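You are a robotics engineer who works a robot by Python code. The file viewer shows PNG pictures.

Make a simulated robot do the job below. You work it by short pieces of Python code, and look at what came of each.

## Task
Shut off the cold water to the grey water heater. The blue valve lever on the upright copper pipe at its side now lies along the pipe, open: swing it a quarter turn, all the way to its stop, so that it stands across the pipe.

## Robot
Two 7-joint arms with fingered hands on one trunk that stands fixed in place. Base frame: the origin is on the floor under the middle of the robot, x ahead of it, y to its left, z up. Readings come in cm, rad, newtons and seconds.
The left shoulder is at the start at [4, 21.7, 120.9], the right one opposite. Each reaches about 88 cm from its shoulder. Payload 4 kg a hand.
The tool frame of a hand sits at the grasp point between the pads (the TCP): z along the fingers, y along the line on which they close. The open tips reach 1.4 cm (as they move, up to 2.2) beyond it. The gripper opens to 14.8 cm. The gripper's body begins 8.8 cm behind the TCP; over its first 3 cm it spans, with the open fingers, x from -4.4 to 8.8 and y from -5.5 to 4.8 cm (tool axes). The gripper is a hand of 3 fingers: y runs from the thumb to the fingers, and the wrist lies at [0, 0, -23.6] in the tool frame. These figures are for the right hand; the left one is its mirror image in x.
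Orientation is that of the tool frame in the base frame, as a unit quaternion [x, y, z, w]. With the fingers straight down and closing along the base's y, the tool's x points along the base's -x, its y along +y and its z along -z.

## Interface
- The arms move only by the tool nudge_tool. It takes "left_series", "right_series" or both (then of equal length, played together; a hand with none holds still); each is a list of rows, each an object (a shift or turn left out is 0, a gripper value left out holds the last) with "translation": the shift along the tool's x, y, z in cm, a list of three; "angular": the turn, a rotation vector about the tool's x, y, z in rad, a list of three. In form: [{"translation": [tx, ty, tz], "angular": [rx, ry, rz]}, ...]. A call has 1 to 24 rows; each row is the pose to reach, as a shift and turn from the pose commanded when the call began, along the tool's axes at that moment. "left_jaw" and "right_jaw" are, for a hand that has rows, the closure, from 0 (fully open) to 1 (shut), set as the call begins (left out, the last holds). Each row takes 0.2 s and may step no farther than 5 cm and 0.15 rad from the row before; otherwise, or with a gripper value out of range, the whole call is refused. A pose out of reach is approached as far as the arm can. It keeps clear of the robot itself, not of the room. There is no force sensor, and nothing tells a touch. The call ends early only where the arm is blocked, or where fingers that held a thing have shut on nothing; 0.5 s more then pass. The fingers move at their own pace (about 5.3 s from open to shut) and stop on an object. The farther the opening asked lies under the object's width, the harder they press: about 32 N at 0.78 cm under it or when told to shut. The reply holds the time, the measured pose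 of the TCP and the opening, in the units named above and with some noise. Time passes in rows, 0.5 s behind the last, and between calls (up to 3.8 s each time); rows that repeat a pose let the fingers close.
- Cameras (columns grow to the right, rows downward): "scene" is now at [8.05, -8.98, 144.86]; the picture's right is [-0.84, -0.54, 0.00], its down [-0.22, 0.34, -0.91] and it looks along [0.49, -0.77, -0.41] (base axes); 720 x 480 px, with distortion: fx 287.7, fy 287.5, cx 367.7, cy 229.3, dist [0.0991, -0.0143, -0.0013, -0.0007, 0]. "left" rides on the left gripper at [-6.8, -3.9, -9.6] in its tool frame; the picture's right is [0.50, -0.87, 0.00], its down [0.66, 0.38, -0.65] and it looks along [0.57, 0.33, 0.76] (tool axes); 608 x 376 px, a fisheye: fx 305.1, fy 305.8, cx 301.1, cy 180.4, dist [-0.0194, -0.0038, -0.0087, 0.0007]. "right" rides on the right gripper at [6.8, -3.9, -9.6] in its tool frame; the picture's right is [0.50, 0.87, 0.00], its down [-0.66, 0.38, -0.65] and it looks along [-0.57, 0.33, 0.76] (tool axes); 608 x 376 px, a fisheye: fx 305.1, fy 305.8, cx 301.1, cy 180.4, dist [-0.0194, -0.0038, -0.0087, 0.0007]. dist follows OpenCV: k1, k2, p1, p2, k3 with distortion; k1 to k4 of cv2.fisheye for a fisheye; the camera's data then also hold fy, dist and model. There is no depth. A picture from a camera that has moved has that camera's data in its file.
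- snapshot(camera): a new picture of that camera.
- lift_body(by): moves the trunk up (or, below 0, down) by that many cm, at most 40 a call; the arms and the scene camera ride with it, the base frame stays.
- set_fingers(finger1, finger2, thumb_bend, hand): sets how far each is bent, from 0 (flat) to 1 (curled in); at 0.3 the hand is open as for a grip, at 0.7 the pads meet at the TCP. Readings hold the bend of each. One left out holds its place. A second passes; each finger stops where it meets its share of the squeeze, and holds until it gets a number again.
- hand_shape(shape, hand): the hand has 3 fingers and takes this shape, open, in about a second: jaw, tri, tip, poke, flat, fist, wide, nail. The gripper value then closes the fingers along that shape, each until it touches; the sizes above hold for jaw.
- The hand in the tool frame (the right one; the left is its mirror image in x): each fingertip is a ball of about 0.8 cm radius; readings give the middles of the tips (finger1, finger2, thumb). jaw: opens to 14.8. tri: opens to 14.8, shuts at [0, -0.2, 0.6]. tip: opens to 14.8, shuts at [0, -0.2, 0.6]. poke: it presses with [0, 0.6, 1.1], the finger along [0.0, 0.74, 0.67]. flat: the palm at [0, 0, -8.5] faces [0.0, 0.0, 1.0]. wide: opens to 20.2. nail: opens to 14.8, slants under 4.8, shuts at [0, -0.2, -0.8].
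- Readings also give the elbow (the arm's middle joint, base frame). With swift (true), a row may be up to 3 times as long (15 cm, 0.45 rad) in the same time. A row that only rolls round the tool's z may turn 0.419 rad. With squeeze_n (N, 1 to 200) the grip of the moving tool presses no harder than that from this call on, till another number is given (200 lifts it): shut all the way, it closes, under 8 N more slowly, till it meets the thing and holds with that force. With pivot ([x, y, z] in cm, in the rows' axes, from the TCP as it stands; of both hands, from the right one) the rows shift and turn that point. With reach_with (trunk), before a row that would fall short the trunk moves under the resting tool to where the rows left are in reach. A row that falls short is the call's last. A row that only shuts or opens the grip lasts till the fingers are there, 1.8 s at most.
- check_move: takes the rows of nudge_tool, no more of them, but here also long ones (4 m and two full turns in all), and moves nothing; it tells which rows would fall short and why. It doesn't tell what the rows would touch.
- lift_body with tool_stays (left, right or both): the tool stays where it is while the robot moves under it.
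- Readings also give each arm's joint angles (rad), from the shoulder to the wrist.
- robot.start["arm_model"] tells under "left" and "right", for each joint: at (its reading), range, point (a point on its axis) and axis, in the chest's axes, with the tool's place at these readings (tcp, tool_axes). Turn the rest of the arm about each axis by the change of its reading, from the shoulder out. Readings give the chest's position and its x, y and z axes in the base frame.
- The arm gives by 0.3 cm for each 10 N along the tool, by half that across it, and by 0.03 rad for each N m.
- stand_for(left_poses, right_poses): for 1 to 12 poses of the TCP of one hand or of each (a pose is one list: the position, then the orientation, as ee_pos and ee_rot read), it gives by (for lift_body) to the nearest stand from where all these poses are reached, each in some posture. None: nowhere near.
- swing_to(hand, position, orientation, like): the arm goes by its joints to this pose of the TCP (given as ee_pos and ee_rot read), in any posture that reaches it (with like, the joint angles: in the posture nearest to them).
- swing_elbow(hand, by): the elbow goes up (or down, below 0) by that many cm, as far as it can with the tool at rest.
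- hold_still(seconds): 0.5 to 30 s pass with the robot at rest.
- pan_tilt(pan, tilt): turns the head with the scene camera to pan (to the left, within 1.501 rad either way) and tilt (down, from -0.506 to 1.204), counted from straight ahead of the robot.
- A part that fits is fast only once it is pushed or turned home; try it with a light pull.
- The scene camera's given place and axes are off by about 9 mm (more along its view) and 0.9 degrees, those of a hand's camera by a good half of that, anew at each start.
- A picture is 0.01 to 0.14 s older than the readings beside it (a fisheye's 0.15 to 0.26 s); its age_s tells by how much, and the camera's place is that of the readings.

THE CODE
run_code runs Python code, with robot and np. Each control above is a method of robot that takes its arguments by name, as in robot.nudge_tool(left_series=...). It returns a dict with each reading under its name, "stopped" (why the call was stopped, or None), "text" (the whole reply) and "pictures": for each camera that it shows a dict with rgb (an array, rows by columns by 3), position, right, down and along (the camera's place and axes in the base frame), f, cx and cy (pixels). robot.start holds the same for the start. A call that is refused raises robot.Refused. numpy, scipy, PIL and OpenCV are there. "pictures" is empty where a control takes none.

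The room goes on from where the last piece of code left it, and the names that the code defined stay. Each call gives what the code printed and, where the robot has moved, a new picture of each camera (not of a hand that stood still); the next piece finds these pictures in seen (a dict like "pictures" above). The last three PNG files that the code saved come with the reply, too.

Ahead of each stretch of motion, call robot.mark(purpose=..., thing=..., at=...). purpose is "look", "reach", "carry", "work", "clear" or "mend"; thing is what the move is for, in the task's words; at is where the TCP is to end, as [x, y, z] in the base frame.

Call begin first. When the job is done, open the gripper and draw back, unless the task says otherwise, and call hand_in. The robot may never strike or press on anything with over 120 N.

Request:
begin()

```text
The code runs in /workdir/runs/start0.
t: 0.0
left_ee_pos: [38.38, -0.9, 129.45]
left_ee_rot: [-0.001, 1.0, -0.001, 0.0]
left_gripper_width: 14.78
left_shape: jaw
left_bend: [0.3, 0.3, 0.3]
left_fingertips: [[-7.07, 4.1, 0.65], [7.09, 4.1, 0.61], [0.05, -8.16, 0.58]]
left_joint angles: [2.368, 0.182, -1.628, 1.482, -1.531, 2.133, -0.965]
left_elbow: [29.59, 25.24, 146.79]
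right_ee_pos: [22.31, -31.24, 128.65]
right_ee_rot: [0.001, 1.0, 0.001, 0.001]
right_gripper_width: 14.78
right_shape: jaw
right_bend: [0.3, 0.3, 0.3]
right_fingertips: [[7.01, 4.09, 0.63], [-7.17, 4.12, 0.63], [-0.01, -8.19, 0.64]]
right_joint angles: [0.113, 2.185, 0.714, 2.122, -1.4, 2.253, 1.641]
right_elbow: [3.69, -50.6, 143.77]
trunk travel left (down, up): [-37.9, 12.7]
chest position: [0.29, -0.2, 120.88]
chest axes: [[1.0, 0.0004, -0.0029], [-0.0004, 1.0, 0.0016], [0.0029, -0.0016, 1.0]]
head pan, tilt: [-1.0, 0.415]
at 0 s; pictures: scene, right, left
```

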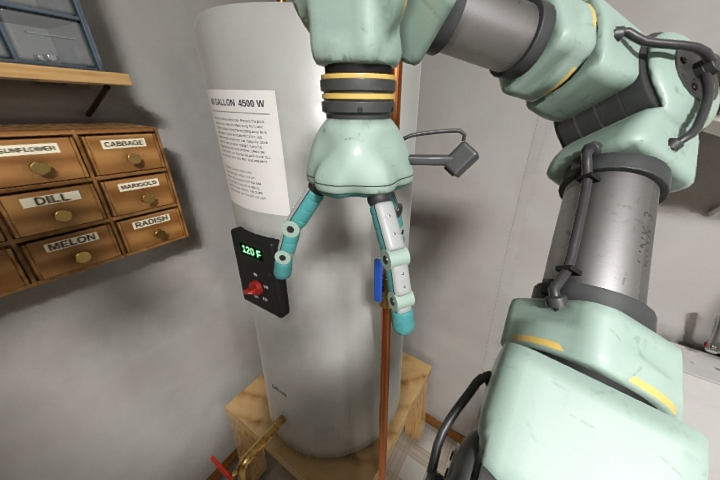

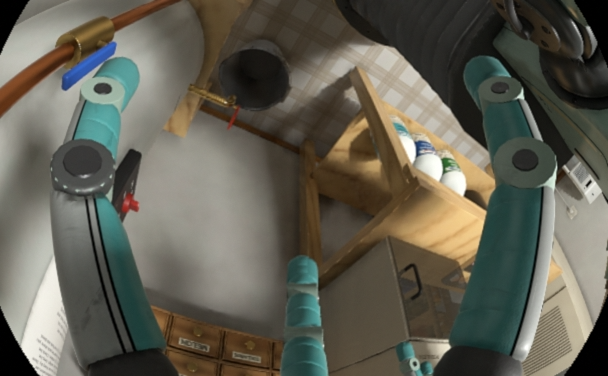

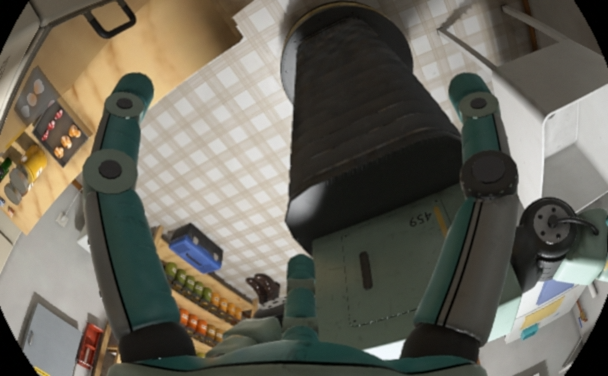

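```python
import cv2, pickle
from PIL import Image
print(robot.start.keys())
P=robot.start['pictures']
for k,v in P.items():
    print(k,{a:b for a,b in v.items() if a!='rgb'})
print(robot.start['arm_model'])
def crop(pic,x0,y0,x1,y1,s,name):
    im=Image.fromarray(np.asarray(pic['rgb']).astype(np.uint8)).crop((x0,y0,x1,y1)).resize(((x1-x0)*s,(y1-y0)*s),Image.BICUBIC)
    im.save(name)
crop(P['scene'],340,230,440,340,9,'s.png')
crop(P['right'],20,0,180,110,6,'r.png')
crop(P['scene'],0,0,720,480,2,'sf.png')
```

```text
dict_keys(['stopped', 'text', 't', 'left_ee_pos', 'left_ee_rot', 'left_gripper_width', 'left_shape', 'left_bend', 'left_fingertips', 'left_joint angles', 'left_elbow', 'right_ee_pos', 'right_ee_rot', 'right_gripper_width', 'right_shape', 'right_bend', 'right_fingertips', 'right_joint angles', 'right_elbow', 'trunk travel left (down, up)', 'chest position', 'chest axes', 'head pan, tilt', 'pictures', 'arm_model'])
scene {'position': array([  8.05,  -8.98, 144.86]), 'right': array([-0.8413, -0.5406,  0.0016]), 'down': array([-0.2205,  0.3405, -0.914 ]), 'along': array([ 0.4936, -0.7693, -0.4057]), 'f': 287.7, 'cx': 367.7, 'cy': 229.3, 'fy': 287.5, 'dist': array([ 0.0991, -0.0143, -0.0013, -0.0007,  0.    ]), 'model': 'radial', 'age_s': 0.095}
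right {'position': array([ 15.5 , -35.25, 138.14]), 'right': array([-0.4996,  0.8663,  0.0013]), 'down': array([0.6543, 0.3764, 0.6559]), 'along': array([ 0.5677,  0.3286, -0.7549]), 'f': 305.1, 'cx': 301.1, 'cy': 180.4, 'fy': 305.8, 'dist': array([-0.0194, -0.0038, -0.0087,  0.0007]), 'model': 'fisheye', 'age_s': 0.202}
left {'position': array([ 45.12,  -4.74, 139.04]), 'right': array([-0.4982, -0.8671,  0.0009]), 'down': array([-0.6558,  0.3774,  0.6538]), 'along': array([-0.5673,  0.3251, -0.7566]), 'f': 305.1, 'cx': 301.1, 'cy': 180.4, 'fy': 305.8, 'dist': array([-0.0194, -0.0038, -0.0087,  0.0007]), 'model': 'fisheye', 'age_s': 0.207}
{'left': {'at': [2.36806, 0.18134, -1.62769, 1.48144, -1.53153, 2.13244, -0.96587], 'range': [[-1.15192, 2.96706], [-0.40143, 2.56563], [-2.56563, 2.56563], [0.03491, 2.51327], [-2.86234, 2.86234], [-2.86234, 2.86234], [-3.00197, 3.00197]], 'point': [[3.65, 14.83, 0.07], [3.65, 21.84, 0.06], [11.16, 23.83, 7.79], [29.18, 25.52, 26.1], [33.2, 17.78, 29.55], [37.48, -0.39, 32.46], [37.51, -0.41, 26.96]], 'axis': [[0.0, -1.0, 0.0016], [-0.7175, 0.0011, 0.6966], [-0.6852, -0.1815, -0.7054], [0.7092, 0.0548, -0.7029], [-0.2267, 0.9617, -0.1538], [0.4884, 0.7152, 0.5], [-0.0049, 0.0036, 1.0]], 'slides': [False, False, False, False, False, False, False], 'tcp': [37.6, -0.47, 8.89], 'tool_axes': [[-1.0, -0.0022, -0.0049], [-0.0022, 1.0, -0.0036], [0.0049, -0.0036, -1.0]]}, 'right': {'at': [0.11275, 2.1855, 0.71471, 2.1218, -1.3994, 2.25287, 1.64096], 'range': [[-1.15192, 2.96706], [-0.40143, 2.56563], [-2.56563, 2.56563], [0.03491, 2.51327], [-2.86234, 2.86234], [-2.86234, 2.86234], [-3.00197, 3.00197]], 'point': [[3.65, -14.45, 0.12], [3.65, -21.47, 0.13], [2.92, -30.41, 6.42], [3.29, -50.14, 22.95], [9.73, -44.96, 27.41], [21.47, -30.79, 31.68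], [21.51, -30.8, 26.18]], 'axis': [[0.0, -1.0, 0.0016], [-0.9933, -0.0002, -0.1153], [-0.0665, -0.8161, 0.5741], [-0.7221, 0.4364, 0.5367], [0.6214, 0.7501, 0.2262], [-0.0551, 0.8636, -0.5011], [0.0068, -0.0006, -1.0]], 'slides': [False, False, False, False, False, False, False], 'tcp': [21.63, -30.81, 8.11], 'tool_axes': [[-1.0, 0.0025, -0.0068], [0.0025, 1.0, -0.0006], [0.0068, -0.0006, -1.0]]}}
at 0 s; pictures: s.png, r.png, sf.png
```

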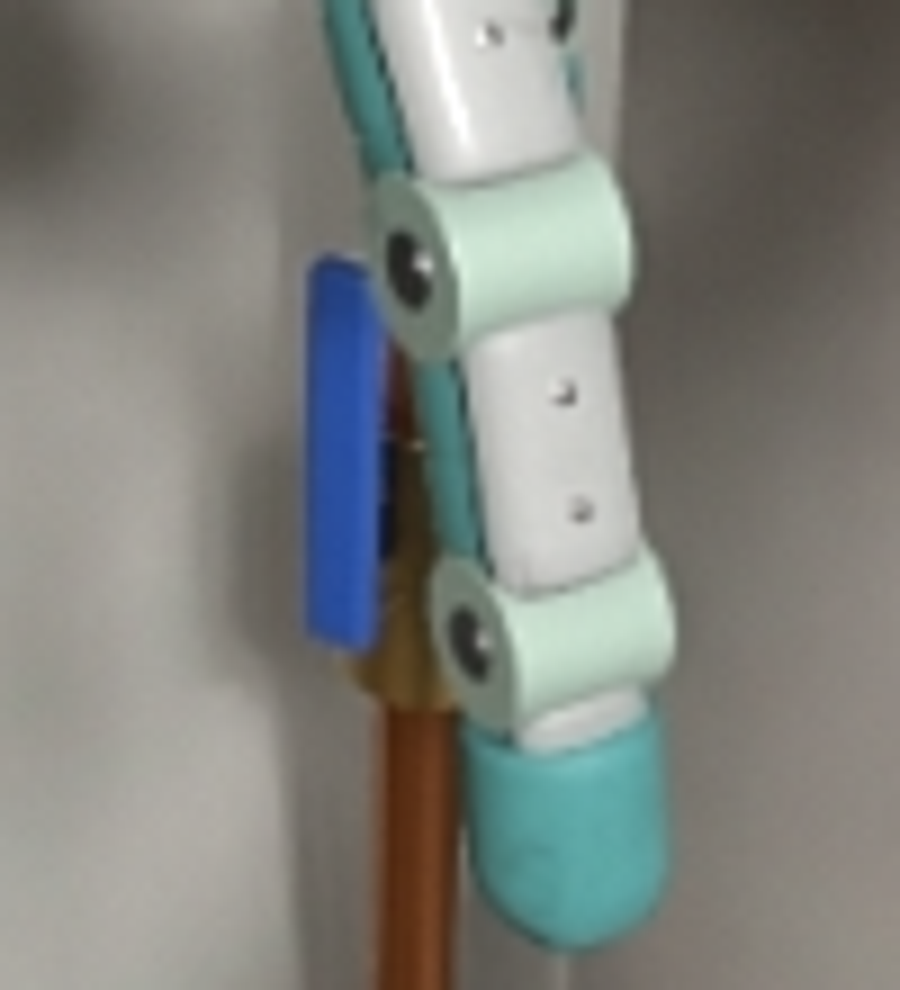

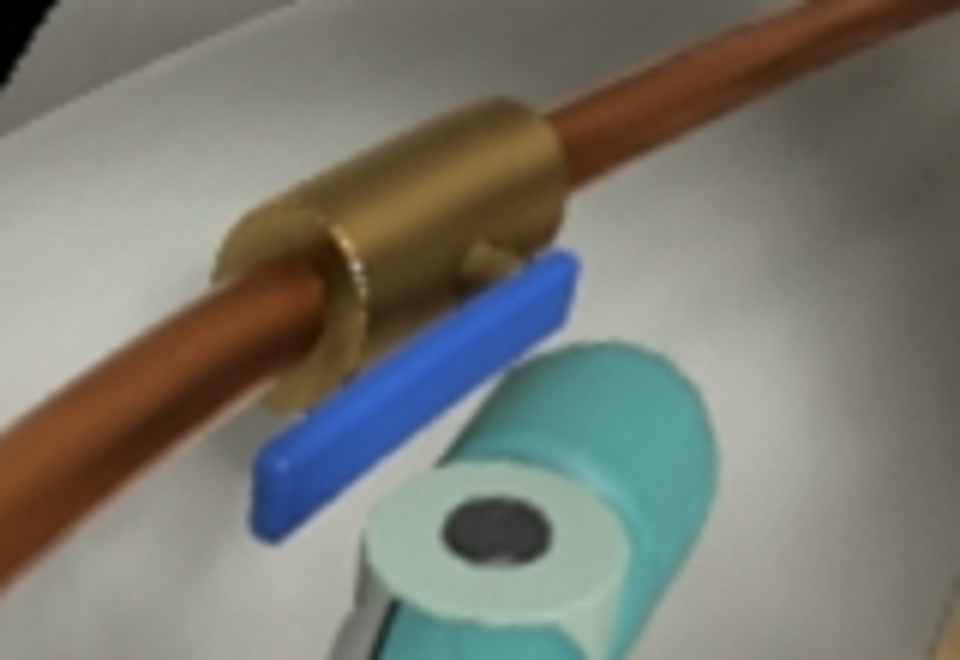

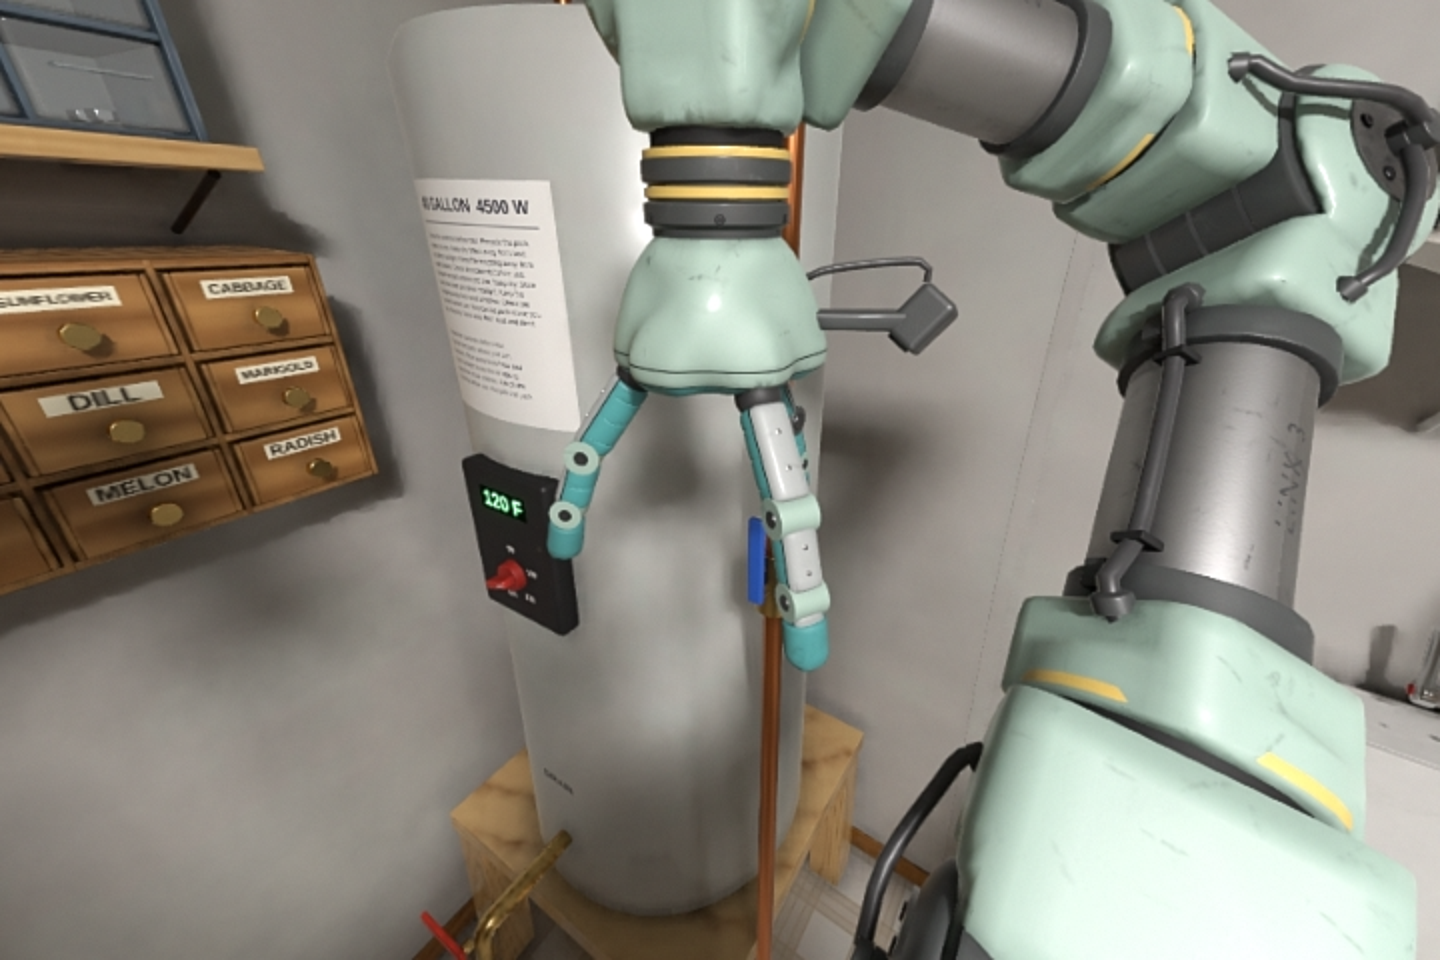

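```python
from scipy.spatial.transform import Rotation as Rot
np.set_printoptions(precision=3,suppress=True)
def Kof(p): return np.array([[p['f'],0,p['cx']],[0,p['fy'],p['cy']],[0,0,1.]])
def Rof(p): return np.stack([p['right'],p['down'],p['along']],1)
def ray(p,u,v):
    pt=np.array([[[u,v]]],float)
    if p['model']=='fisheye': n=cv2.fisheye.undistortPoints(pt,Kof(p),np.array(p['dist'],float))
    else: n=cv2.undistortPoints(pt,Kof(p),np.array(p['dist'],float))
    d=Rof(p)@np.array([*n.ravel(),1.]); return np.array(p['position'],float),d/np.linalg.norm(d)
def proj(p,X):
    X=np.atleast_2d(np.array(X,float)); c=(X-p['position'])@Rof(p)
    if p['model']=='fisheye':
        r=np.hypot(c[:,0],c[:,1]); th=np.arctan2(r,c[:,2]); k=p['dist']
        td=th*(1+k[0]*th**2+k[1]*th**4+k[2]*th**6+k[3]*th**8)
        return np.stack([p['cx']+p['f']*td*c[:,0]/r,p['cy']+p['fy']*td*c[:,1]/r],1)
    return cv2.projectPoints(c,np.zeros(3),np.zeros(3),Kof(p),np.array(p['dist'],float))[0].reshape(-1,2)
def tri(*rs):
    A=np.zeros((3,3));b=np.zeros(3)
    for o,d in rs:
        M=np.eye(3)-np.outer(d,d);A+=M;b+=M@o
    X=np.linalg.solve(A,b); return X,[round(float(np.linalg.norm(np.cross(X-o,d))),2) for o,d in rs]
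S0,R0=P['scene'],P['right']
print('top',tri(ray(S0,377.8,258.8),ray(R0,64,81.7)))
print('bot',tri(ray(S0,377.2,301),ray(R0,114.5,47.2)))
print('body bottom',tri(ray(S0,386,306),ray(R0,108,27)))
for uv in [(386,315),(385,350),(383.5,420),(382,470),(397,80)]:
    o,d=ray(S0,*uv);print('pipe s',uv,np.degrees(np.arctan2(d[1],d[0])))
for uv in [(22,83),(50,61),(120,20.5),(150,6)]:
    o,d=ray(R0,*uv);print('pipe r',uv,np.degrees(np.arctan2(d[1],d[0])))
for uv in [(196,30),(225,180),(255,325),(270,415),(420,60),(412,200),(402,370)]:
    o,d=ray(S0,*uv);print('tank s',uv,np.degrees(np.arctan2(d[1],d[0])))
print('knob',tri(ray(S0,253,287),ray(R0,130,205)))
print('drain',tri(ray(S0,283,418),ray(R0,190,88)))
print('drain lever',tri(ray(S0,212,458),ray(R0,230,126)))
```

```text
top (array([ 32.254, -50.761, 117.015]), [0.31, 0.31])
bot (array([ 32.016, -50.36 , 107.553]), [0.25, 0.25])
body bottom (array([ 31.698, -53.91 , 103.994]), [0.4, 0.4])
pipe s (386, 315) -61.89885325540873
pipe s (385, 350) -61.91352488106096
pipe s (383.5, 420) -62.062659098300344
pipe s (382, 470) -62.037896881660544
pipe s (397, 80) -62.34628618740307
pipe r (22, 83) -49.62938314802309
pipe r (50, 61) -49.908162371354386
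pipe r (120, 20.5) -49.97446980241431
pipe r (150, 6) -50.354193051846146
tank s (196, 30) -31.875519341530094
tank s (225, 180) -31.084904693958414
tank s (255, 325) -31.277965060920117
tank s (270, 415) -31.26104343708049
tank s (420, 60) -66.00486889639805
tank s (412, 200) -66.43208566920148
tank s (402, 370) -66.59940449508116
knob (array([ 65.428, -45.144, 101.511]), [0.12, 0.12])
drain (array([ 65.265, -47.79 ,  50.148]), [0.11, 0.11])
drain lever (array([ 72.921, -30.033,  50.516]), [0.51, 0.51])
at 0 s; pictures: none, as the robot has not moved
```

```python
def avgshot(cam,n=5):
    ps=[robot.snapshot(camera=cam)['pictures'][cam] for _ in range(n)]
    p=dict(ps[-1]); p['rgb']=np.mean([np.asarray(q['rgb'],float) for q in ps],0)
    for k in ['position','right','down','along']: p[k]=np.mean([q[k] for q in ps],0)
    return p
R0=avgshot('right');S0=avgshot('scene')
def crop(pic,x0,y0,x1,y1,s,name,g=1.0,pts=None,lines=None):
    a=(np.clip(np.asarray(pic['rgb'],float)/255,0,1)**g*255).astype(np.float32)[y0:y1,x0:x1]
    a=np.ascontiguousarray(np.clip(cv2.resize(a,None,fx=s,fy=s,interpolation=cv2.INTER_LANCZOS4),0,255).astype(np.uint8))
    f=lambda uv:(int(round((uv[0]-x0+.5)*s)),int(round((uv[1]-y0+.5)*s)))
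    if pts is not None:
        for uv in proj(pic,pts): cv2.circle(a,f(uv),3,(255,0,0),-1)
    if lines is not None:
        for L in lines:
            uv=proj(pic,L)
            for i in range(len(uv)-1): cv2.line(a,f(uv[i]),f(uv[i+1]),(255,255,0),1,cv2.LINE_AA)
    Image.fromarray(a).save(name)
crop(R0,45,5,130,100,11,'r.png',0.7)
crop(S0,360,245,410,325,12,'s.png',0.6)
crop(R0,0,0,608,376,2,'rf.png',0.7)
print(R0['position'],S0['position'])
```

```text
[ 15.5  -35.25 138.14] [  8.05  -8.98 144.86]
at 0 s; pictures: r.png, s.png, rf.png
```

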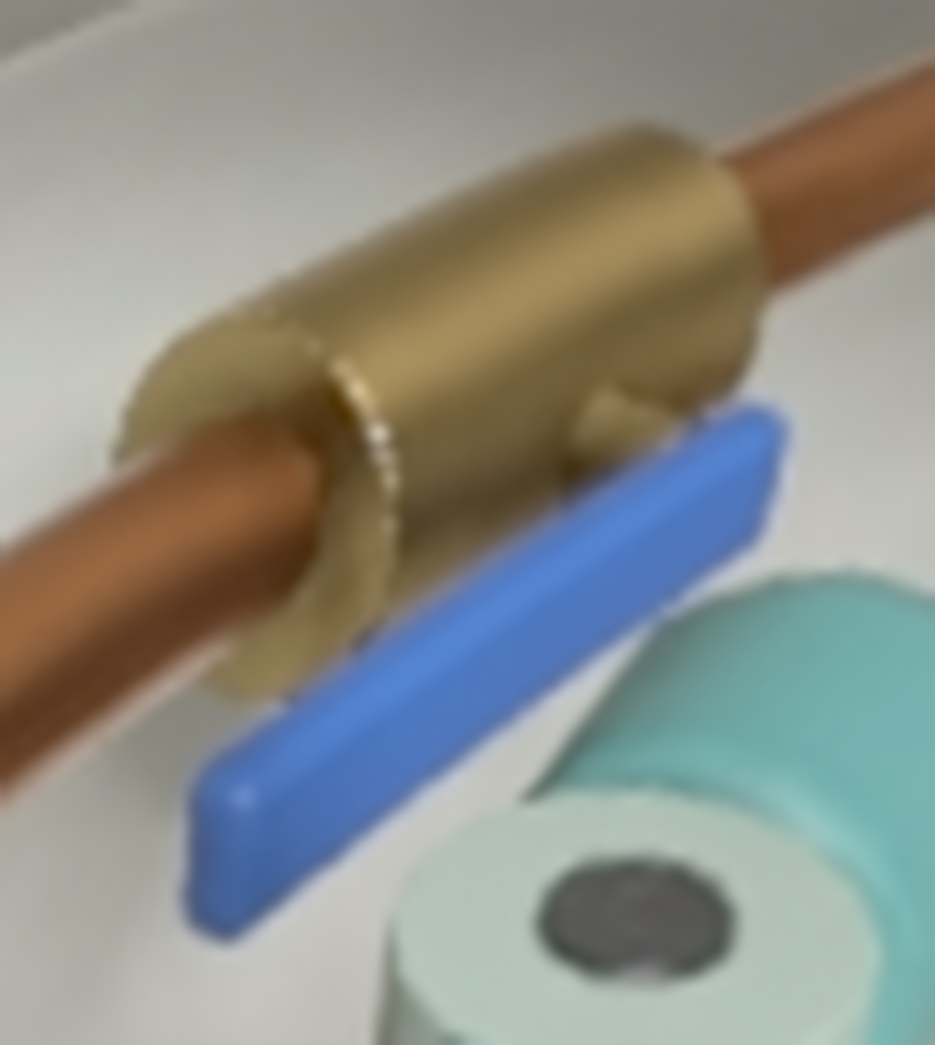

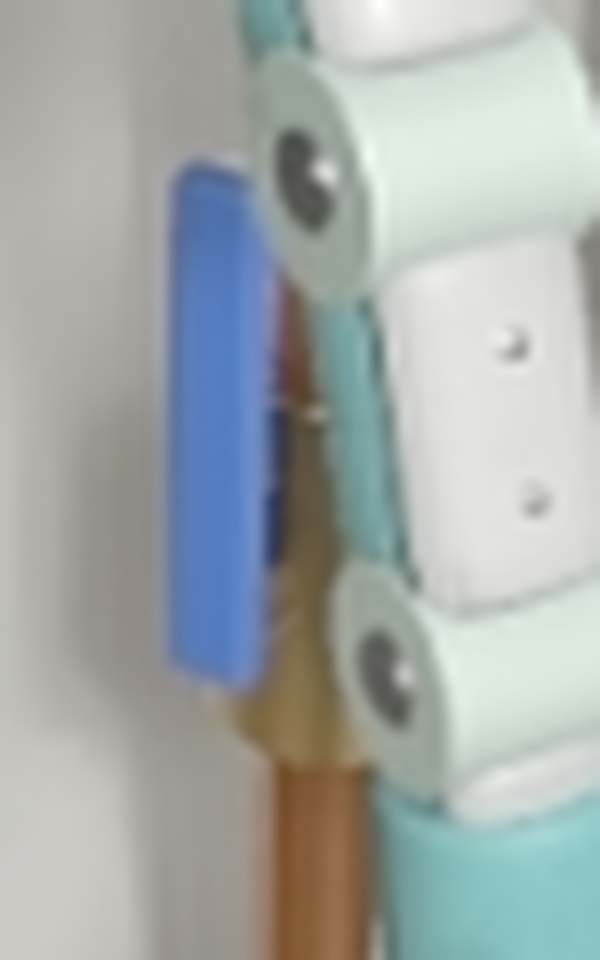

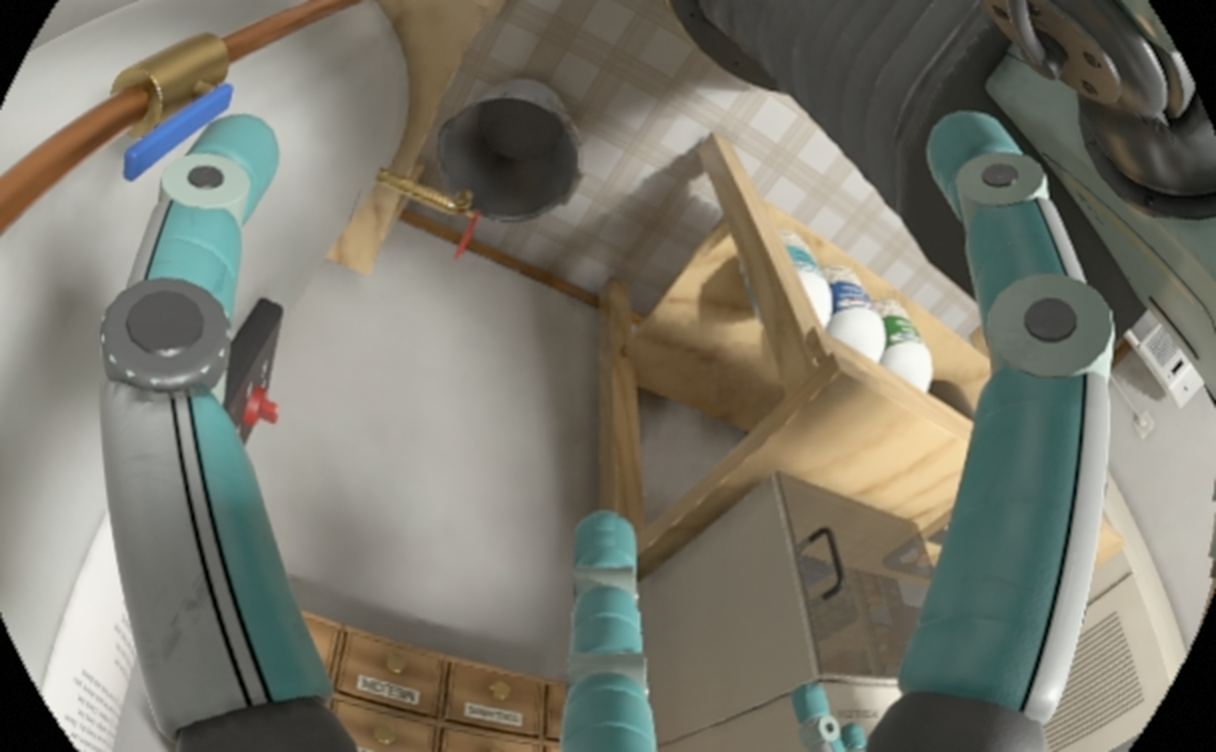

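```python
def onz(p,u,v,z):
    o,d=ray(p,u,v);return o+d*(z-o[2])/d[2]
def hdir(p,a,b,z):
    A=onz(p,*a,z);B=onz(p,*b,z);d=B-A;return A,B,np.degrees(np.arctan2(d[1],d[0]))
print('skirting',hdir(R0,(203,104),(298,148),0))
print('stand',hdir(R0,(185,136),(240,10),40))
print('stand s',hdir(S0,(226,408),(290,478),40))
print('stand s2',hdir(S0,(432,367),(390,440),40))
print('drawers',hdir(S0,(0,296),(187,237),100))
print('label top',hdir(S0,(208,89),(275,90),150))
from scipy.optimize import least_squares
c2=lambda x,y:(45+x/11-.5,5+y/11-.5)
s2=lambda x,y:(360+x/12-.5,245+y/12-.5)
top=[c2(*q) for q in [(115,450),(135,395),(180,340),(240,313),(315,347),(355,385),(380,435),(395,500),(390,570),(365,630),(300,688),(250,700),(210,685)]]
bot=[c2(*q) for q in [(640,122),(700,148),(745,200),(768,270),(758,350),(735,395)]]
for z in [111,112,113]:
    X=np.array([onz(R0,*q,z) for q in top])
    r=least_squares(lambda a:np.hypot(X[:,0]-a[0],X[:,1]-a[1])-a[2],[32,-54,2]);
    rb=least_squares(lambda zb:[np.linalg.norm(onz(R0,*q,zb[0])[:2]-r.x[:2])-r.x[2] for q in bot],[104.])
    print(z,r.x,np.std(r.fun),rb.x,np.std(rb.fun), np.degrees(np.arctan2(r.x[1]+8.98,r.x[0]-8.05)))
print('lever top edge',hdir(R0,c2(245,795),c2(240,935),117),hdir(R0,c2(190,790),c2(185,900),117))
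print('lever bottom edge',hdir(R0,c2(788,425),c2(765,540),107.5))
print('lever bottom edge s',hdir(S0,s2(170,668),s2(245,693),107.5))
```

```text
skirting (array([ 99.416, -45.287,   0.   ]), array([99.788, 11.605,  0.   ]), np.float64(89.6257215064992))
stand (array([ 92.12 , -44.416,  40.   ]), array([ 37.573, -44.534,  40.   ]), np.float64(-179.87684449977513))
stand s (array([ 91.812, -43.783,  40.   ]), array([ 56.097, -41.303,  40.   ]), np.float64(176.02799708040638))
stand s2 (array([  34.05 , -100.601,   40.   ]), array([ 35.665, -66.063,  40.   ]), np.float64(87.32274185188939))
drawers (array([113.85 , -14.627, 100.   ]), array([111.984, -54.026, 100.   ]), np.float64(-92.71121510384012))
label top (array([ 295.388, -185.921,  150.   ]), array([ 202.822, -181.257,  150.   ]), np.float64(177.11575699182453))
111 [ 32.43  -55.207   2.14 ] 0.030993168726632145 [103.301] 0.019646362458159837 -62.19310614532195
112 [ 31.806 -54.472   2.061] 0.029851194934200204 [104.585] 0.018922472998617785 -62.42614189912403
113 [ 31.182 -53.736   1.982] 0.028709221141766467 [105.869] 0.018198583555658312 -62.66787877245994
lever top edge (array([ 31.236, -50.387, 117.   ]), array([ 32.592, -50.279, 117.   ]), np.float64(4.539306304499041)) (array([ 31.413, -51.05 , 117.   ]), array([ 32.492, -50.985, 117.   ]), np.float64(3.4231302250695235))
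lever bottom edge (array([ 31.199, -50.297, 107.5  ]), array([ 32.563, -50.228, 107.5  ]), np.float64(2.884441748225608))
lever bottom edge s (array([ 33.089, -50.321, 107.5  ]), array([ 31.676, -50.444, 107.5  ]), np.float64(-175.00247736721164))
at 0 s; pictures: none, as the robot has not moved
```

```python
AM=robot.start['arm_model']
def fk(hand,q):
    m=AM[hand];T=np.eye(4);pts=[]
    for i in range(7):
        a=np.array(m['axis'][i]);a=a/np.linalg.norm(a);p=np.array(m['point'][i])
        pts.append((T@np.r_[p,1])[:3])
        R=Rot.from_rotvec(a*(q[i]-m['at'][i])).as_matrix();G=np.eye(4);G[:3,:3]=R;G[:3,3]=p-R@p;T=T@G
    return (T@np.r_[m['tcp'],1])[:3],T[:3,:3]@np.array(m['tool_axes']).T,np.array(pts)
CH=np.array(robot.start['chest position'])
def ik(hand,p,R,q0,dz=0,w=0.02):
    lo,hi=np.array(AM[hand]['range']).T
    def f(q):
        a,B,_=fk(hand,q);return np.r_[(a+CH+[0,0,dz]-p)/10,Rot.from_matrix(R.T@B).as_rotvec()*2,w*(q-q0)]
    r=least_squares(f,np.clip(q0,lo+1e-3,hi-1e-3),bounds=(lo,hi),max_nfev=80)
    return r.x,np.linalg.norm(r.fun[:6]),min((r.x-lo).min(),(hi-r.x).min())
piv=np.array([31.9,-50.6,108.3])
RA=np.array([[0,0,-1],[1,0,0],[0,-1,0]],float).T
RB=np.array([[0,0,1],[-1,0,0],[0,-1,0]],float).T
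def arc(Rg,a,r=6.3,back=0):
    Q=Rot.from_rotvec(np.array([0,-1,0])*a).as_matrix();R=Q@Rg
    return piv+Q@[0,0,r]-R[:,2]*back,R
def pl(p,R): return [float(x) for x in np.r_[p,Rot.from_matrix(R).as_quat()]]
for n,Rg in [('A',RA),('B',RB)]:
    poses=[pl(*arc(Rg,0,back=7))]+[pl(*arc(Rg,a)) for a in np.linspace(0,1.62,5)]+[pl(*arc(Rg,1.57,back=6))]
    print(n,'R',robot.stand_for(right_poses=poses)['text'])
    print(n,'L',robot.stand_for(left_poses=poses)['text'])
rng=np.random.default_rng(0)
q0=np.array(AM['right']['at'])
for dz in [0,12,-25]:
  for n,Rg in [('A',RA),('B',RB)]:
    q=q0
    print(dz,n)
    for a,b in [(0,7),(0,0),(.8,0),(1.6,0),(1.6,6)]:
        q,e,m=ik('right',*arc(Rg,a,back=b),q,dz)
        print('  ',a,b,q,round(e,3),round(m,2),fk('right',q)[2][3]+CH+[0,0,dz])
```

```text
A R by: 10.0
A L by: None
B R by: 10.0
B L by: None
0 A
   0 7 [-0.727  2.566  0.481  2.336 -2.862  2.862  3.002] 0.783 0.0 [ 26.713 -40.369 142.794]
   0 0 [-0.719  2.552  0.311  2.227 -2.862  2.786  3.002] 0.774 0.0 [ 26.347 -41.185 142.456]
   0.8 0 [ 0.193  2.038  0.173  2.513 -2.862  2.736  3.002] 1.838 0.0 [  3.559 -54.028 138.206]
   1.6 0 [ 2.678  2.566 -1.741  2.513 -2.862  1.68   3.002] 2.237 0.0 [ -8.504 -44.085  94.829]
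   1.6 6 [ 2.72   2.566 -1.816  2.513 -2.862  1.7    3.002] 2.584 0.0 [ -7.204 -44.047  94.218]
0 B
   0 7 [-0.792  2.566  0.446  2.472 -2.862  2.824  0.293] 0.502 0.0 [ 28.092 -40.451 141.178]
   0 0 [-0.751  2.566  0.174  2.412 -2.862  2.593  0.427] 0.286 0.0 [ 27.123 -41.099 141.695]
   0.8 0 [-0.838  2.566  0.137  2.513 -2.862  2.645  1.397] 0.266 0.0 [ 28.804 -41.195 139.54 ]
   1.6 0 [-1.032  2.566  0.139  2.513 -2.862  2.637  2.394] 0.266 0.0 [ 31.907 -41.198 134.401]
   1.6 6 [-1.089  2.566  0.391  2.513 -2.862  2.862  2.234] 0.445 0.0 [ 32.884 -40.59  133.137]
12 A
   0 7 [-1.139  2.566  0.555  2.061 -2.862  2.862  3.002] 1.16 0.0 [ 33.577 -40.224 143.975]
   0 0 [-1.152  2.566  0.4    1.933 -2.862  2.803  3.002] 1.147 0.0 [ 33.594 -40.571 143.315]
   0.8 0 [-0.899  2.25   0.542  1.915 -2.862  2.862  3.002] 2.389 0.0 [ 24.393 -49.109 146.109]
   1.6 0 [-0.003 -0.401  0.594  2.273 -1.253 -1.015  1.276] 0.002 0.0 [ 6.419 -8.994 98.717]
   1.6 6 [-0.129 -0.401  0.313  2.29  -1.337 -1.274  1.455] 0.0 0.0 [ 2.484 -8.296 98.924]
12 B
   0 7 [-1.152  2.566  0.45   2.343 -2.862  2.709  0.588] 0.571 0.0 [ 33.636 -40.457 143.401]
   0 0 [-1.152  2.566  0.225  2.262 -2.862  2.527  0.703] 0.326 0.0 [ 33.411 -40.992 143.057]
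   0.8 0 [-1.152  2.566  0.143  2.416 -2.862  2.481  1.697] 0.406 0.0 [ 33.309 -41.194 142.963]
   1.6 0 [-1.152  2.566  0.077  2.428 -2.748  2.228  2.694] 0.691 0.0 [ 33.22 -41.36 142.9 ]
   1.6 6 [-1.152  2.566  0.276  2.482 -2.672  2.343  2.631] 0.882 0.0 [ 33.469 -40.866 143.125]
-25 A
   0 7 [-0.021  2.566  0.463  2.314 -2.862  2.723  2.563] 0.56 0.0 [  7.196 -40.395 127.341]
   0 0 [ 0.002  2.566  0.23   2.247 -2.862  2.535  2.672] 0.322 0.0 [  6.714 -40.945 127.052]
   0.8 0 [ 0.115  2.56   0.301  2.235 -2.862  2.776  3.002] 0.721 0.0 [  3.157 -40.943 127.167]
   1.6 0 [ 0.963  2.069  0.214  2.513 -2.862  2.754  3.002] 1.787 0.0 [ -9.194 -53.434 108.714]
   1.6 6 [ 0.688  2.152  0.48   2.513 -2.862  2.862  3.002] 1.86 0.0 [ -7.52  -51.404 114.105]
-25 B
   0 7 [-0.021  2.566  0.463  2.314 -2.862  2.723 -0.578] 0.56 0.0 [  7.202 -40.395 127.34 ]
   0 0 [ 0.002  2.566  0.23   2.247 -2.862  2.535 -0.469] 0.322 0.0 [  6.719 -40.945 127.052]
   0.8 0 [ 0.093  2.566  0.173  2.409 -2.862  2.592  0.382] 0.285 0.0 [  3.936 -41.084 127.089]
   1.6 0 [ 0.013  2.566  0.135  2.513 -2.862  2.647  1.347] 0.266 0.0 [  6.437 -41.18  126.929]
   1.6 6 [-0.042  2.566  0.381  2.513 -2.862  2.862  1.191] 0.449 0.0 [  7.944 -40.582 127.141]
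at 0 s; pictures: scene
```

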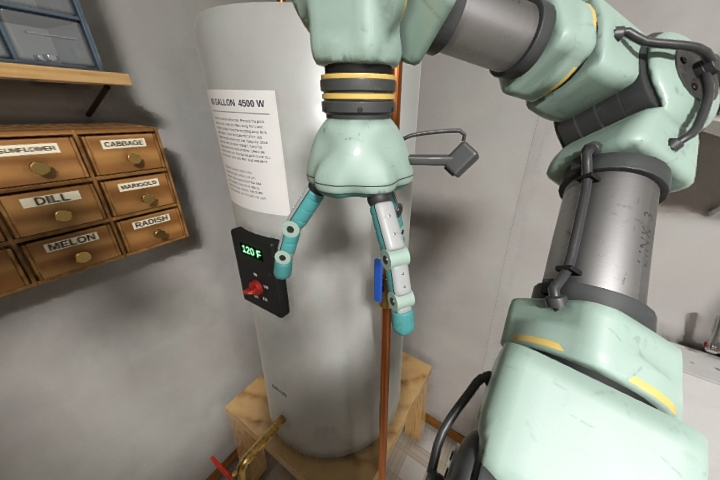

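```python
lo,hi=np.array(AM['right']['range']).T
def ikm(p,R,q0,dz=0,w=0.01,mg=0.3):
    def f(q):
        a,B,pts=fk('right',q)
        pen=np.maximum(0,mg-(q-lo))+np.maximum(0,mg-(hi-q))
        return np.r_[(a+CH+[0,0,dz]-p)/2,Rot.from_matrix(R.T@B).as_rotvec()*10,w*(q-q0),0.2*pen,0.01*max(0,pts[3][1]+22)]
    r=least_squares(f,np.clip(q0,lo+1e-3,hi-1e-3),bounds=(lo,hi),max_nfev=120)
    return r.x,np.linalg.norm(r.fun[:6]),min((r.x-lo).min(),(hi-r.x).min())
import time;t=time.time()
for dz in [0,11]:
  for n,Rg in [('B',RB)]:
    sols=[]
    for k in range(20):
        q,e,m=ikm(*arc(Rg,0),rng.uniform(lo,hi),dz)
        if e<0.02: sols.append((np.abs(q-q0)[:6].sum(),q,m))
    print(dz,n,time.time()-t)
    for d,q,m in sorted(sols,key=lambda s:s[0]): print(round(d,1),q,round(m,2),fk('right',q)[2][3]+CH+[0,0,dz])
```

```text
0 B 0.9561605453491211
5.6 [ 0.388  0.323 -0.008  2.43   0.942  2.295 -2.061] 0.08 [ 19.914 -33.273  90.139]
6.5 [ 0.427 -0.01   0.238  2.43   1.232  1.691 -1.816] 0.08 [ 21.805 -22.057  89.017]
7.8 [ 0.426 -0.006  0.236  2.431 -0.878 -1.697  2.356] 0.08 [ 21.78  -22.187  89.005]
8.5 [ 2.096 -0.381  2.566  2.431 -2.037  1.066  1.564] 0.0 [ 35.023  -9.585 136.202]
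8.5 [ 2.096 -0.381  2.566  2.431 -2.037  1.066  1.564] 0.0 [ 35.023  -9.585 136.202]
11 B 2.093430995941162
5.2 [ 0.098  0.313 -0.043  2.276  0.966  2.27  -1.594] 0.24 [ 10.405 -32.845  97.715]
5.3 [ 0.111  0.439 -0.149  2.276  0.794  2.565 -1.77 ] 0.24 [ 10.647 -36.823  99.326]
5.3 [ 0.096  0.261 -0.001  2.276  1.017  2.164 -1.542] 0.24 [ 10.416 -31.128  97.204]
6.0 [ 0.124 -0.005  0.21   2.276  1.191  1.691 -1.356] 0.24 [ 11.477 -22.165  96.152]
7.2 [ 0.13  -0.032  0.232  2.276 -0.948 -1.646  2.788] 0.21 [ 11.68  -21.257  96.194]
7.2 [ 0.13  -0.031  0.231  2.276 -0.947 -1.647  2.789] 0.21 [ 11.675 -21.281  96.193]
7.2 [ 0.13  -0.03   0.23   2.276 -0.946 -1.649  2.79 ] 0.21 [ 11.667 -21.317  96.191]
7.2 [ 0.13  -0.029  0.23   2.276 -0.946 -1.649  2.79 ] 0.21 [ 11.664 -21.331  96.19 ]
12.7 [ 1.738 -0.386  2.566  2.276  1.797 -1.04  -0.853] 0.0 [ 38.322  -9.428 135.324]
12.7 [ 1.738 -0.386  2.566  2.276  1.797 -1.04  -0.853] 0.0 [ 38.322  -9.428 135.324]
at 0 s; pictures: none, as the robot has not moved
```

```python
dz=12
for n,Rg,qs in [('B',RB,np.array([0.1,0.15,0.1,2.28,1.1,1.9,-1.45])),('A',RA,np.array([0.1,0.15,0.1,2.28,1.1,1.9,1.7]))]:
    q=qs;print(n)
    for a,b in [(0,12),(0,9),(0,0),(.4,0),(.8,0),(1.2,0),(1.62,0),(1.6,8),(-0.8,0),(-1.6,0)]:
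        if a==-0.8:q=qs
        q,e,m=ikm(*arc(Rg,a,back=b),q,dz)
        if b==9: qpre=q.copy()
        print('  ',a,b,q,round(e,3),round(m,2),fk('right',q)[2][3]+CH+[0,0,dz])
    tips=np.array([[7.1,4.1,.6],[-7.1,4.1,.6],[0,-8.2,.6]])
    for s in np.linspace(0,1,11):
        p,R,pts=fk('right',q0+(qpre-q0)*s);p=p+CH+[0,0,dz]
        T=p+tips@R.T
        print(round(s,1),p,R[:,2],'elbow',pts[3]+CH+[0,0,dz],'wrist',pts[5]+CH+[0,0,dz],'pipe d',np.linalg.norm(T[:,:2]-[31.8,-54.4],axis=1).min().round(1))
```

```text
B
   0 12 [ 0.121  0.034 -0.283  2.247  0.589  2.284 -1.644] 0.0 0.27 [ 11.294 -22.141  97.114]
   0 9 [ 0.117  0.114 -0.235  2.265  0.666  2.304 -1.652] 0.0 0.25 [ 11.188 -25.198  97.263]
   0 0 [ 0.083  0.371 -0.097  2.256  0.902  2.395 -1.622] 0.0 0.26 [  9.829 -34.683  99.263]
   0.4 0 [ 0.013  0.423 -0.122  2.32   0.812  2.526 -1.297] 0.0 0.19 [  7.449 -36.392  99.637]
   0.8 0 [-0.07   0.437 -0.124  2.346  0.782  2.563 -0.867] 0.001 0.17 [  4.691 -36.836  99.659]
   1.2 0 [-0.143  0.437 -0.13   2.33   0.785  2.563 -0.375] 0.001 0.18 [  2.237 -36.831  99.692]
   1.62 0 [-0.187  0.438 -0.151  2.27   0.797  2.563  0.156] 0.0 0.24 [  0.749 -36.799  99.787]
   1.6 8 [-0.147  0.199 -0.268  2.286  0.604  2.449  0.107] 0.0 0.23 [  1.64  -28.157  97.017]
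   -0.8 0 [ 0.169  0.05   0.141  2.072  1.133  1.775 -2.033] 0.0 0.44 [ 13.094 -23.961  97.601]
   -1.6 0 [ 0.161 -0.002  0.179  1.908  1.121  1.682 -2.616] 0.0 0.39 [ 12.814 -22.196  97.46 ]
0.0 [ 21.92 -31.01 140.99] [ 0.007 -0.001 -1.   ] elbow [  3.58 -50.34 155.83] wrist [ 21.76 -30.99 164.56] pipe d 18.1
0.1 [ 18.252 -29.886 138.409] [-0.235  0.317 -0.919] elbow [  4.508 -54.486 149.308] wrist [ 23.799 -37.36  160.064] pipe d 20.8
0.2 [ 14.897 -28.924 138.   ] [-0.462  0.563 -0.685] elbow [  5.505 -57.148 142.049] wrist [ 25.776 -42.195 154.158] pipe d 25.6
0.3 [ 12.322 -29.225 139.143] [-0.649  0.677 -0.346] elbow [  6.533 -58.197 134.381] wrist [ 27.63  -45.187 147.296] pipe d 30.6
0.4 [ 10.95  -31.379 140.727] [-0.778  0.627  0.031] elbow [  7.55  -57.579 126.656] wrist [ 29.293 -46.163 139.999] pipe d 31.5
0.5 [ 11.09  -35.279 141.46 ] [-0.832  0.417  0.367] elbow [  8.512 -55.316 119.23 ] wrist [ 30.697 -45.1   132.816] pipe d 25.3
0.6 [ 12.883 -40.121 140.231] [-0.801  0.085  0.592] elbow [  9.378 -51.508 112.444] wrist [ 31.775 -42.124 126.28 ] pipe d 19.1
0.7 [ 16.257 -44.575 136.442] [-0.688 -0.3    0.661] elbow [ 10.109 -46.33  106.615] wrist [ 32.472 -37.502 120.866] pipe d 14.4
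0.8 [ 20.912 -47.11  130.219] [-0.502 -0.657  0.562] elbow [ 10.671 -40.018 102.012] wrist [ 32.742 -31.622 116.962] pipe d 9.2
0.9 [ 26.345 -46.381 122.444] [-0.263 -0.909  0.323] elbow [ 11.037 -32.863  98.846] wrist [ 32.557 -24.956 114.83 ] pipe d 6.7
1.0 [ 31.9 -41.6 114.6] [-0. -1.  0.] elbow [ 11.188 -25.198  97.263] wrist [ 31.909 -18.029 114.595] pipe d 12.8
A
   0 12 [ 0.121  0.034 -0.283  2.248  0.589  2.284  1.498] 0.0 0.27 [ 11.296 -22.14   97.114]
   0 9 [ 0.117  0.114 -0.235  2.265  0.666  2.304  1.49 ] 0.0 0.25 [ 11.19  -25.197  97.263]
   0 0 [ 0.083  0.371 -0.097  2.256  0.902  2.395  1.519] 0.0 0.26 [  9.83  -34.683  99.264]
   0.4 0 [ 0.013  0.423 -0.122  2.32   0.812  2.526  1.845] 0.0 0.19 [  7.448 -36.393  99.637]
   0.8 0 [-0.07   0.437 -0.124  2.346  0.782  2.563  2.275] 0.001 0.17 [  4.687 -36.837  99.66 ]
   1.2 0 [-0.142  0.448 -0.139  2.33   0.763  2.594  2.746] 0.001 0.18 [  2.303 -37.165  99.843]
   1.62 0 [-0.153  0.5   -0.211  2.285  0.56   2.862  3.002] 0.397 0.0 [  2.01  -38.677 100.608]
   1.6 8 [-0.111  0.305 -0.366  2.286  0.34   2.796  2.957] 0.001 0.04 [  2.926 -31.66   97.768]
   -0.8 0 [0.169 0.049 0.142 2.072 1.133 1.774 1.109] 0.0 0.44 [ 13.104 -23.929  97.601]
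   -1.6 0 [ 0.161 -0.002  0.179  1.908  1.121  1.682  0.525] 0.0 0.4 [ 12.82  -22.196  97.461]
0.0 [ 21.92 -31.01 140.99] [ 0.007 -0.001 -1.   ] elbow [  3.58 -50.34 155.83] wrist [ 21.76 -30.99 164.56] pipe d 18.1
0.1 [ 18.252 -29.885 138.409] [-0.235  0.317 -0.919] elbow [  4.508 -54.486 149.308] wrist [ 23.799 -37.36  160.064] pipe d 21.7
0.2 [ 14.896 -28.922 138.   ] [-0.462  0.563 -0.685] elbow [  5.505 -57.148 142.049] wrist [ 25.776 -42.194 154.158] pipe d 26.0
0.3 [ 12.321 -29.224 139.144] [-0.649  0.677 -0.346] elbow [  6.533 -58.197 134.381] wrist [ 27.629 -45.186 147.296] pipe d 29.7
0.4 [ 10.948 -31.378 140.73 ] [-0.778  0.627  0.031] elbow [  7.55  -57.579 126.656] wrist [ 29.292 -46.161 140.   ] pipe d 31.1
0.5 [ 11.088 -35.28  141.463] [-0.832  0.417  0.367] elbow [  8.512 -55.316 119.23 ] wrist [ 30.695 -45.097 132.817] pipe d 25.9
0.6 [ 12.882 -40.123 140.234] [-0.801  0.085  0.592] elbow [  9.379 -51.508 112.445] wrist [ 31.774 -42.121 126.282] pipe d 19.9
0.7 [ 16.256 -44.578 136.444] [-0.688 -0.3    0.661] elbow [ 10.11  -46.33  106.615] wrist [ 32.47 -37.5  120.87] pipe d 13.8
0.8 [ 20.912 -47.112 130.219] [-0.502 -0.657  0.562] elbow [ 10.672 -40.018 102.012] wrist [ 32.74  -31.62  116.966] pipe d 7.7
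0.9 [ 26.346 -46.382 122.444] [-0.263 -0.909  0.323] elbow [ 11.039 -32.863  98.846] wrist [ 32.556 -24.955 114.835] pipe d 4.3
1.0 [ 31.9 -41.6 114.6] [-0. -1.  0.] elbow [ 11.19  -25.197  97.263] wrist [ 31.907 -18.029 114.601] pipe d 12.9
at 0 s; pictures: none, as the robot has not moved
```

```python
st=robot.start
pc=np.array(st['right_ee_pos']);Rc=Rot.from_quat(st['right_ee_rot']).as_matrix()
def rows(poses,p0,R0_):
    return [{'translation':[float(x) for x in R0_.T@(p-p0)],'angular':[float(x) for x in Rot.from_matrix(R0_.T@R).as_rotvec()]} for p,R in poses]
def path(p0,Ra,p1,Rb,bulge,wb,n=24,pw=1.0):
    w0=p0-23.6*Ra[:,2];w1=p1-23.6*Rb[:,2];rv=Rot.from_matrix(Rb@Ra.T).as_rotvec();out=[]
    for s in np.linspace(0,1,n+1)[1:]:
        b=np.sin(np.pi*s)
        R=Rot.from_rotvec(rv*s**pw).as_matrix()@Ra
        ax=np.cross(R[:,2],[1,0,0]);ax/=np.linalg.norm(ax)
        R=Rot.from_rotvec(ax*bulge*b).as_matrix()@R
        w=w0+(w1-w0)*s+np.array(wb)*b
        out.append((w+23.6*R[:,2],R))
    return out
p1,R1=arc(RB,0,back=9)
for bulge in [0,0.4,0.8]:
    ps=path(pc,Rc,p1-[0,0,11],R1,bulge,[0,0,0])
    r=robot.check_move(right_series=rows(ps,pc,Rc))
    print(bulge,{k:v for k,v in r.items() if k!='pictures'})
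    print([ (p.round(0),R[:,2].round(2)) for p,R in ps[3::4]])
```

```text
0 {'stopped': None, 'text': 'right hand would fall short: row 9, 10, 11, 12, 13, 14, 15, 16, 17, 18, 19, 20, 21, 22, 23, 24 (row 9: joint 4 at its end (1 is at the shoulder); short by 1.5 cm and 0.087 rad; another posture of the arm reaches the last pose; with reach_with the robot looks for a place from which the rows are in reach)\nright fingertips at the last pose, as now bent (base frame): [[27.7, -42.0, 110.8], [27.7, -42.1, 96.6], [40.0, -42.1, 103.7]]', 'right hand would fall short': 'row 9, 10, 11, 12, 13, 14, 15, 16, 17, 18, 19, 20, 21, 22, 23, 24 (row 9: joint 4 at its end (1 is at the shoulder); short by 1.5 cm and 0.087 rad; another posture of the arm reaches the last pose; with reach_with the robot looks for a place from which the rows are in reach)', 'right fingertips at the last pose, as now bent (base frame)': [[27.7, -42.0, 110.8], [27.7, -42.1, 96.6], [40.0, -42.1, 103.7]]}
[(array([ 20., -34., 121.]), array([-0.18, -0.22, -0.96])), (array([ 19., -37., 116.]), array([-0.29, -0.45, -0.85])), (array([ 19., -40., 112.]), array([-0.33, -0.67, -0.67])), (array([ 22., -42., 109.]), array([-0.29, -0.84, -0.45])), (array([ 26., -43., 107.]), array([-0.18, -0.96, -0.22])), (array([ 32., -42., 104.]), array([-0., -1., -0.]))]
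0.4 {'stopped': None, 'text': 'right hand would fall short: row 9, 10, 11, 12, 13, 14, 15, 16, 17, 18, 19, 20, 21, 22, 23, 24 (row 9: joint 4 at its end (1 is at the shoulder); short by 1.6 cm and 0.105 rad; another posture of the arm reaches the last pose; with reach_with the robot looks for a place from which the rows are in reach)\nright fingertips at the last pose, as now bent (base frame): [[27.7, -42.0, 110.8], [27.7, -42.1, 96.6], [40.0, -42.1, 103.7]]', 'right hand would fall short': 'row 9, 10, 11, 12, 13, 14, 15, 16, 17, 18, 19, 20, 21, 22, 23, 24 (row 9: joint 4 at its end (1 is at the shoulder); short by 1.6 cm and 0.105 rad; another posture of the arm reaches the last pose; with reach_with the robot looks for a place from which the rows are in reach)', 'right fingertips at the last pose, as now bent (base frame)': [[27.7, -42.0, 110.8], [27.7, -42.1, 96.6], [40.0, -42.1, 103.7]]}
[(array([ 24., -34., 121.]), array([ 0.02, -0.22, -0.98])), (array([ 27., -38., 115.]), array([ 0.05, -0.47, -0.88])), (array([ 29., -41., 111.]), array([ 0.06, -0.7 , -0.71])), (array([ 30., -43., 109.]), array([ 0.05, -0.88, -0.47])), (array([ 31., -43., 106.]), array([ 0.02, -0.97, -0.22])), (array([ 32., -42., 104.]), array([-0., -1., -0.]))]
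0.8 {'stopped': None, 'text': 'right hand would fall short: row 9, 10, 11, 12, 13, 14, 15, 16, 17, 18, 19, 20, 21, 22, 23, 24 (row 9: joint 4 at its end (1 is at the shoulder); short by 1.6 cm and 0.122 rad; another posture of the arm reaches the last pose; with reach_with the robot looks for a place from which the rows are in reach)\nright fingertips at the last pose, as now bent (base frame): [[27.7, -42.0, 110.8], [27.7, -42.1, 96.6], [40.0, -42.1, 103.7]]', 'right hand would fall short': 'row 9, 10, 11, 12, 13, 14, 15, 16, 17, 18, 19, 20, 21, 22, 23, 24 (row 9: joint 4 at its end (1 is at the shoulder); short by 1.6 cm and 0.122 rad; another posture of the arm reaches the last pose; with reach_with the robot looks for a place from which the rows are in reach)', 'right fingertips at the last pose, as now bent (base frame)': [[27.7, -42.0, 110.8], [27.7, -42.1, 96.6], [40.0, -42.1, 103.7]]}
[(array([ 29., -34., 122.]), array([ 0.22, -0.21, -0.95])), (array([ 35., -37., 117.]), array([ 0.39, -0.43, -0.82])), (array([ 38., -40., 113.]), array([ 0.44, -0.63, -0.63])), (array([ 38., -42., 110.]), array([ 0.38, -0.81, -0.43])), (array([ 35., -43., 107.]), array([ 0.22, -0.95, -0.22])), (array([ 32., -42., 104.]), array([ 0., -1., -0.]))]
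at 0 s; pictures: scene
```

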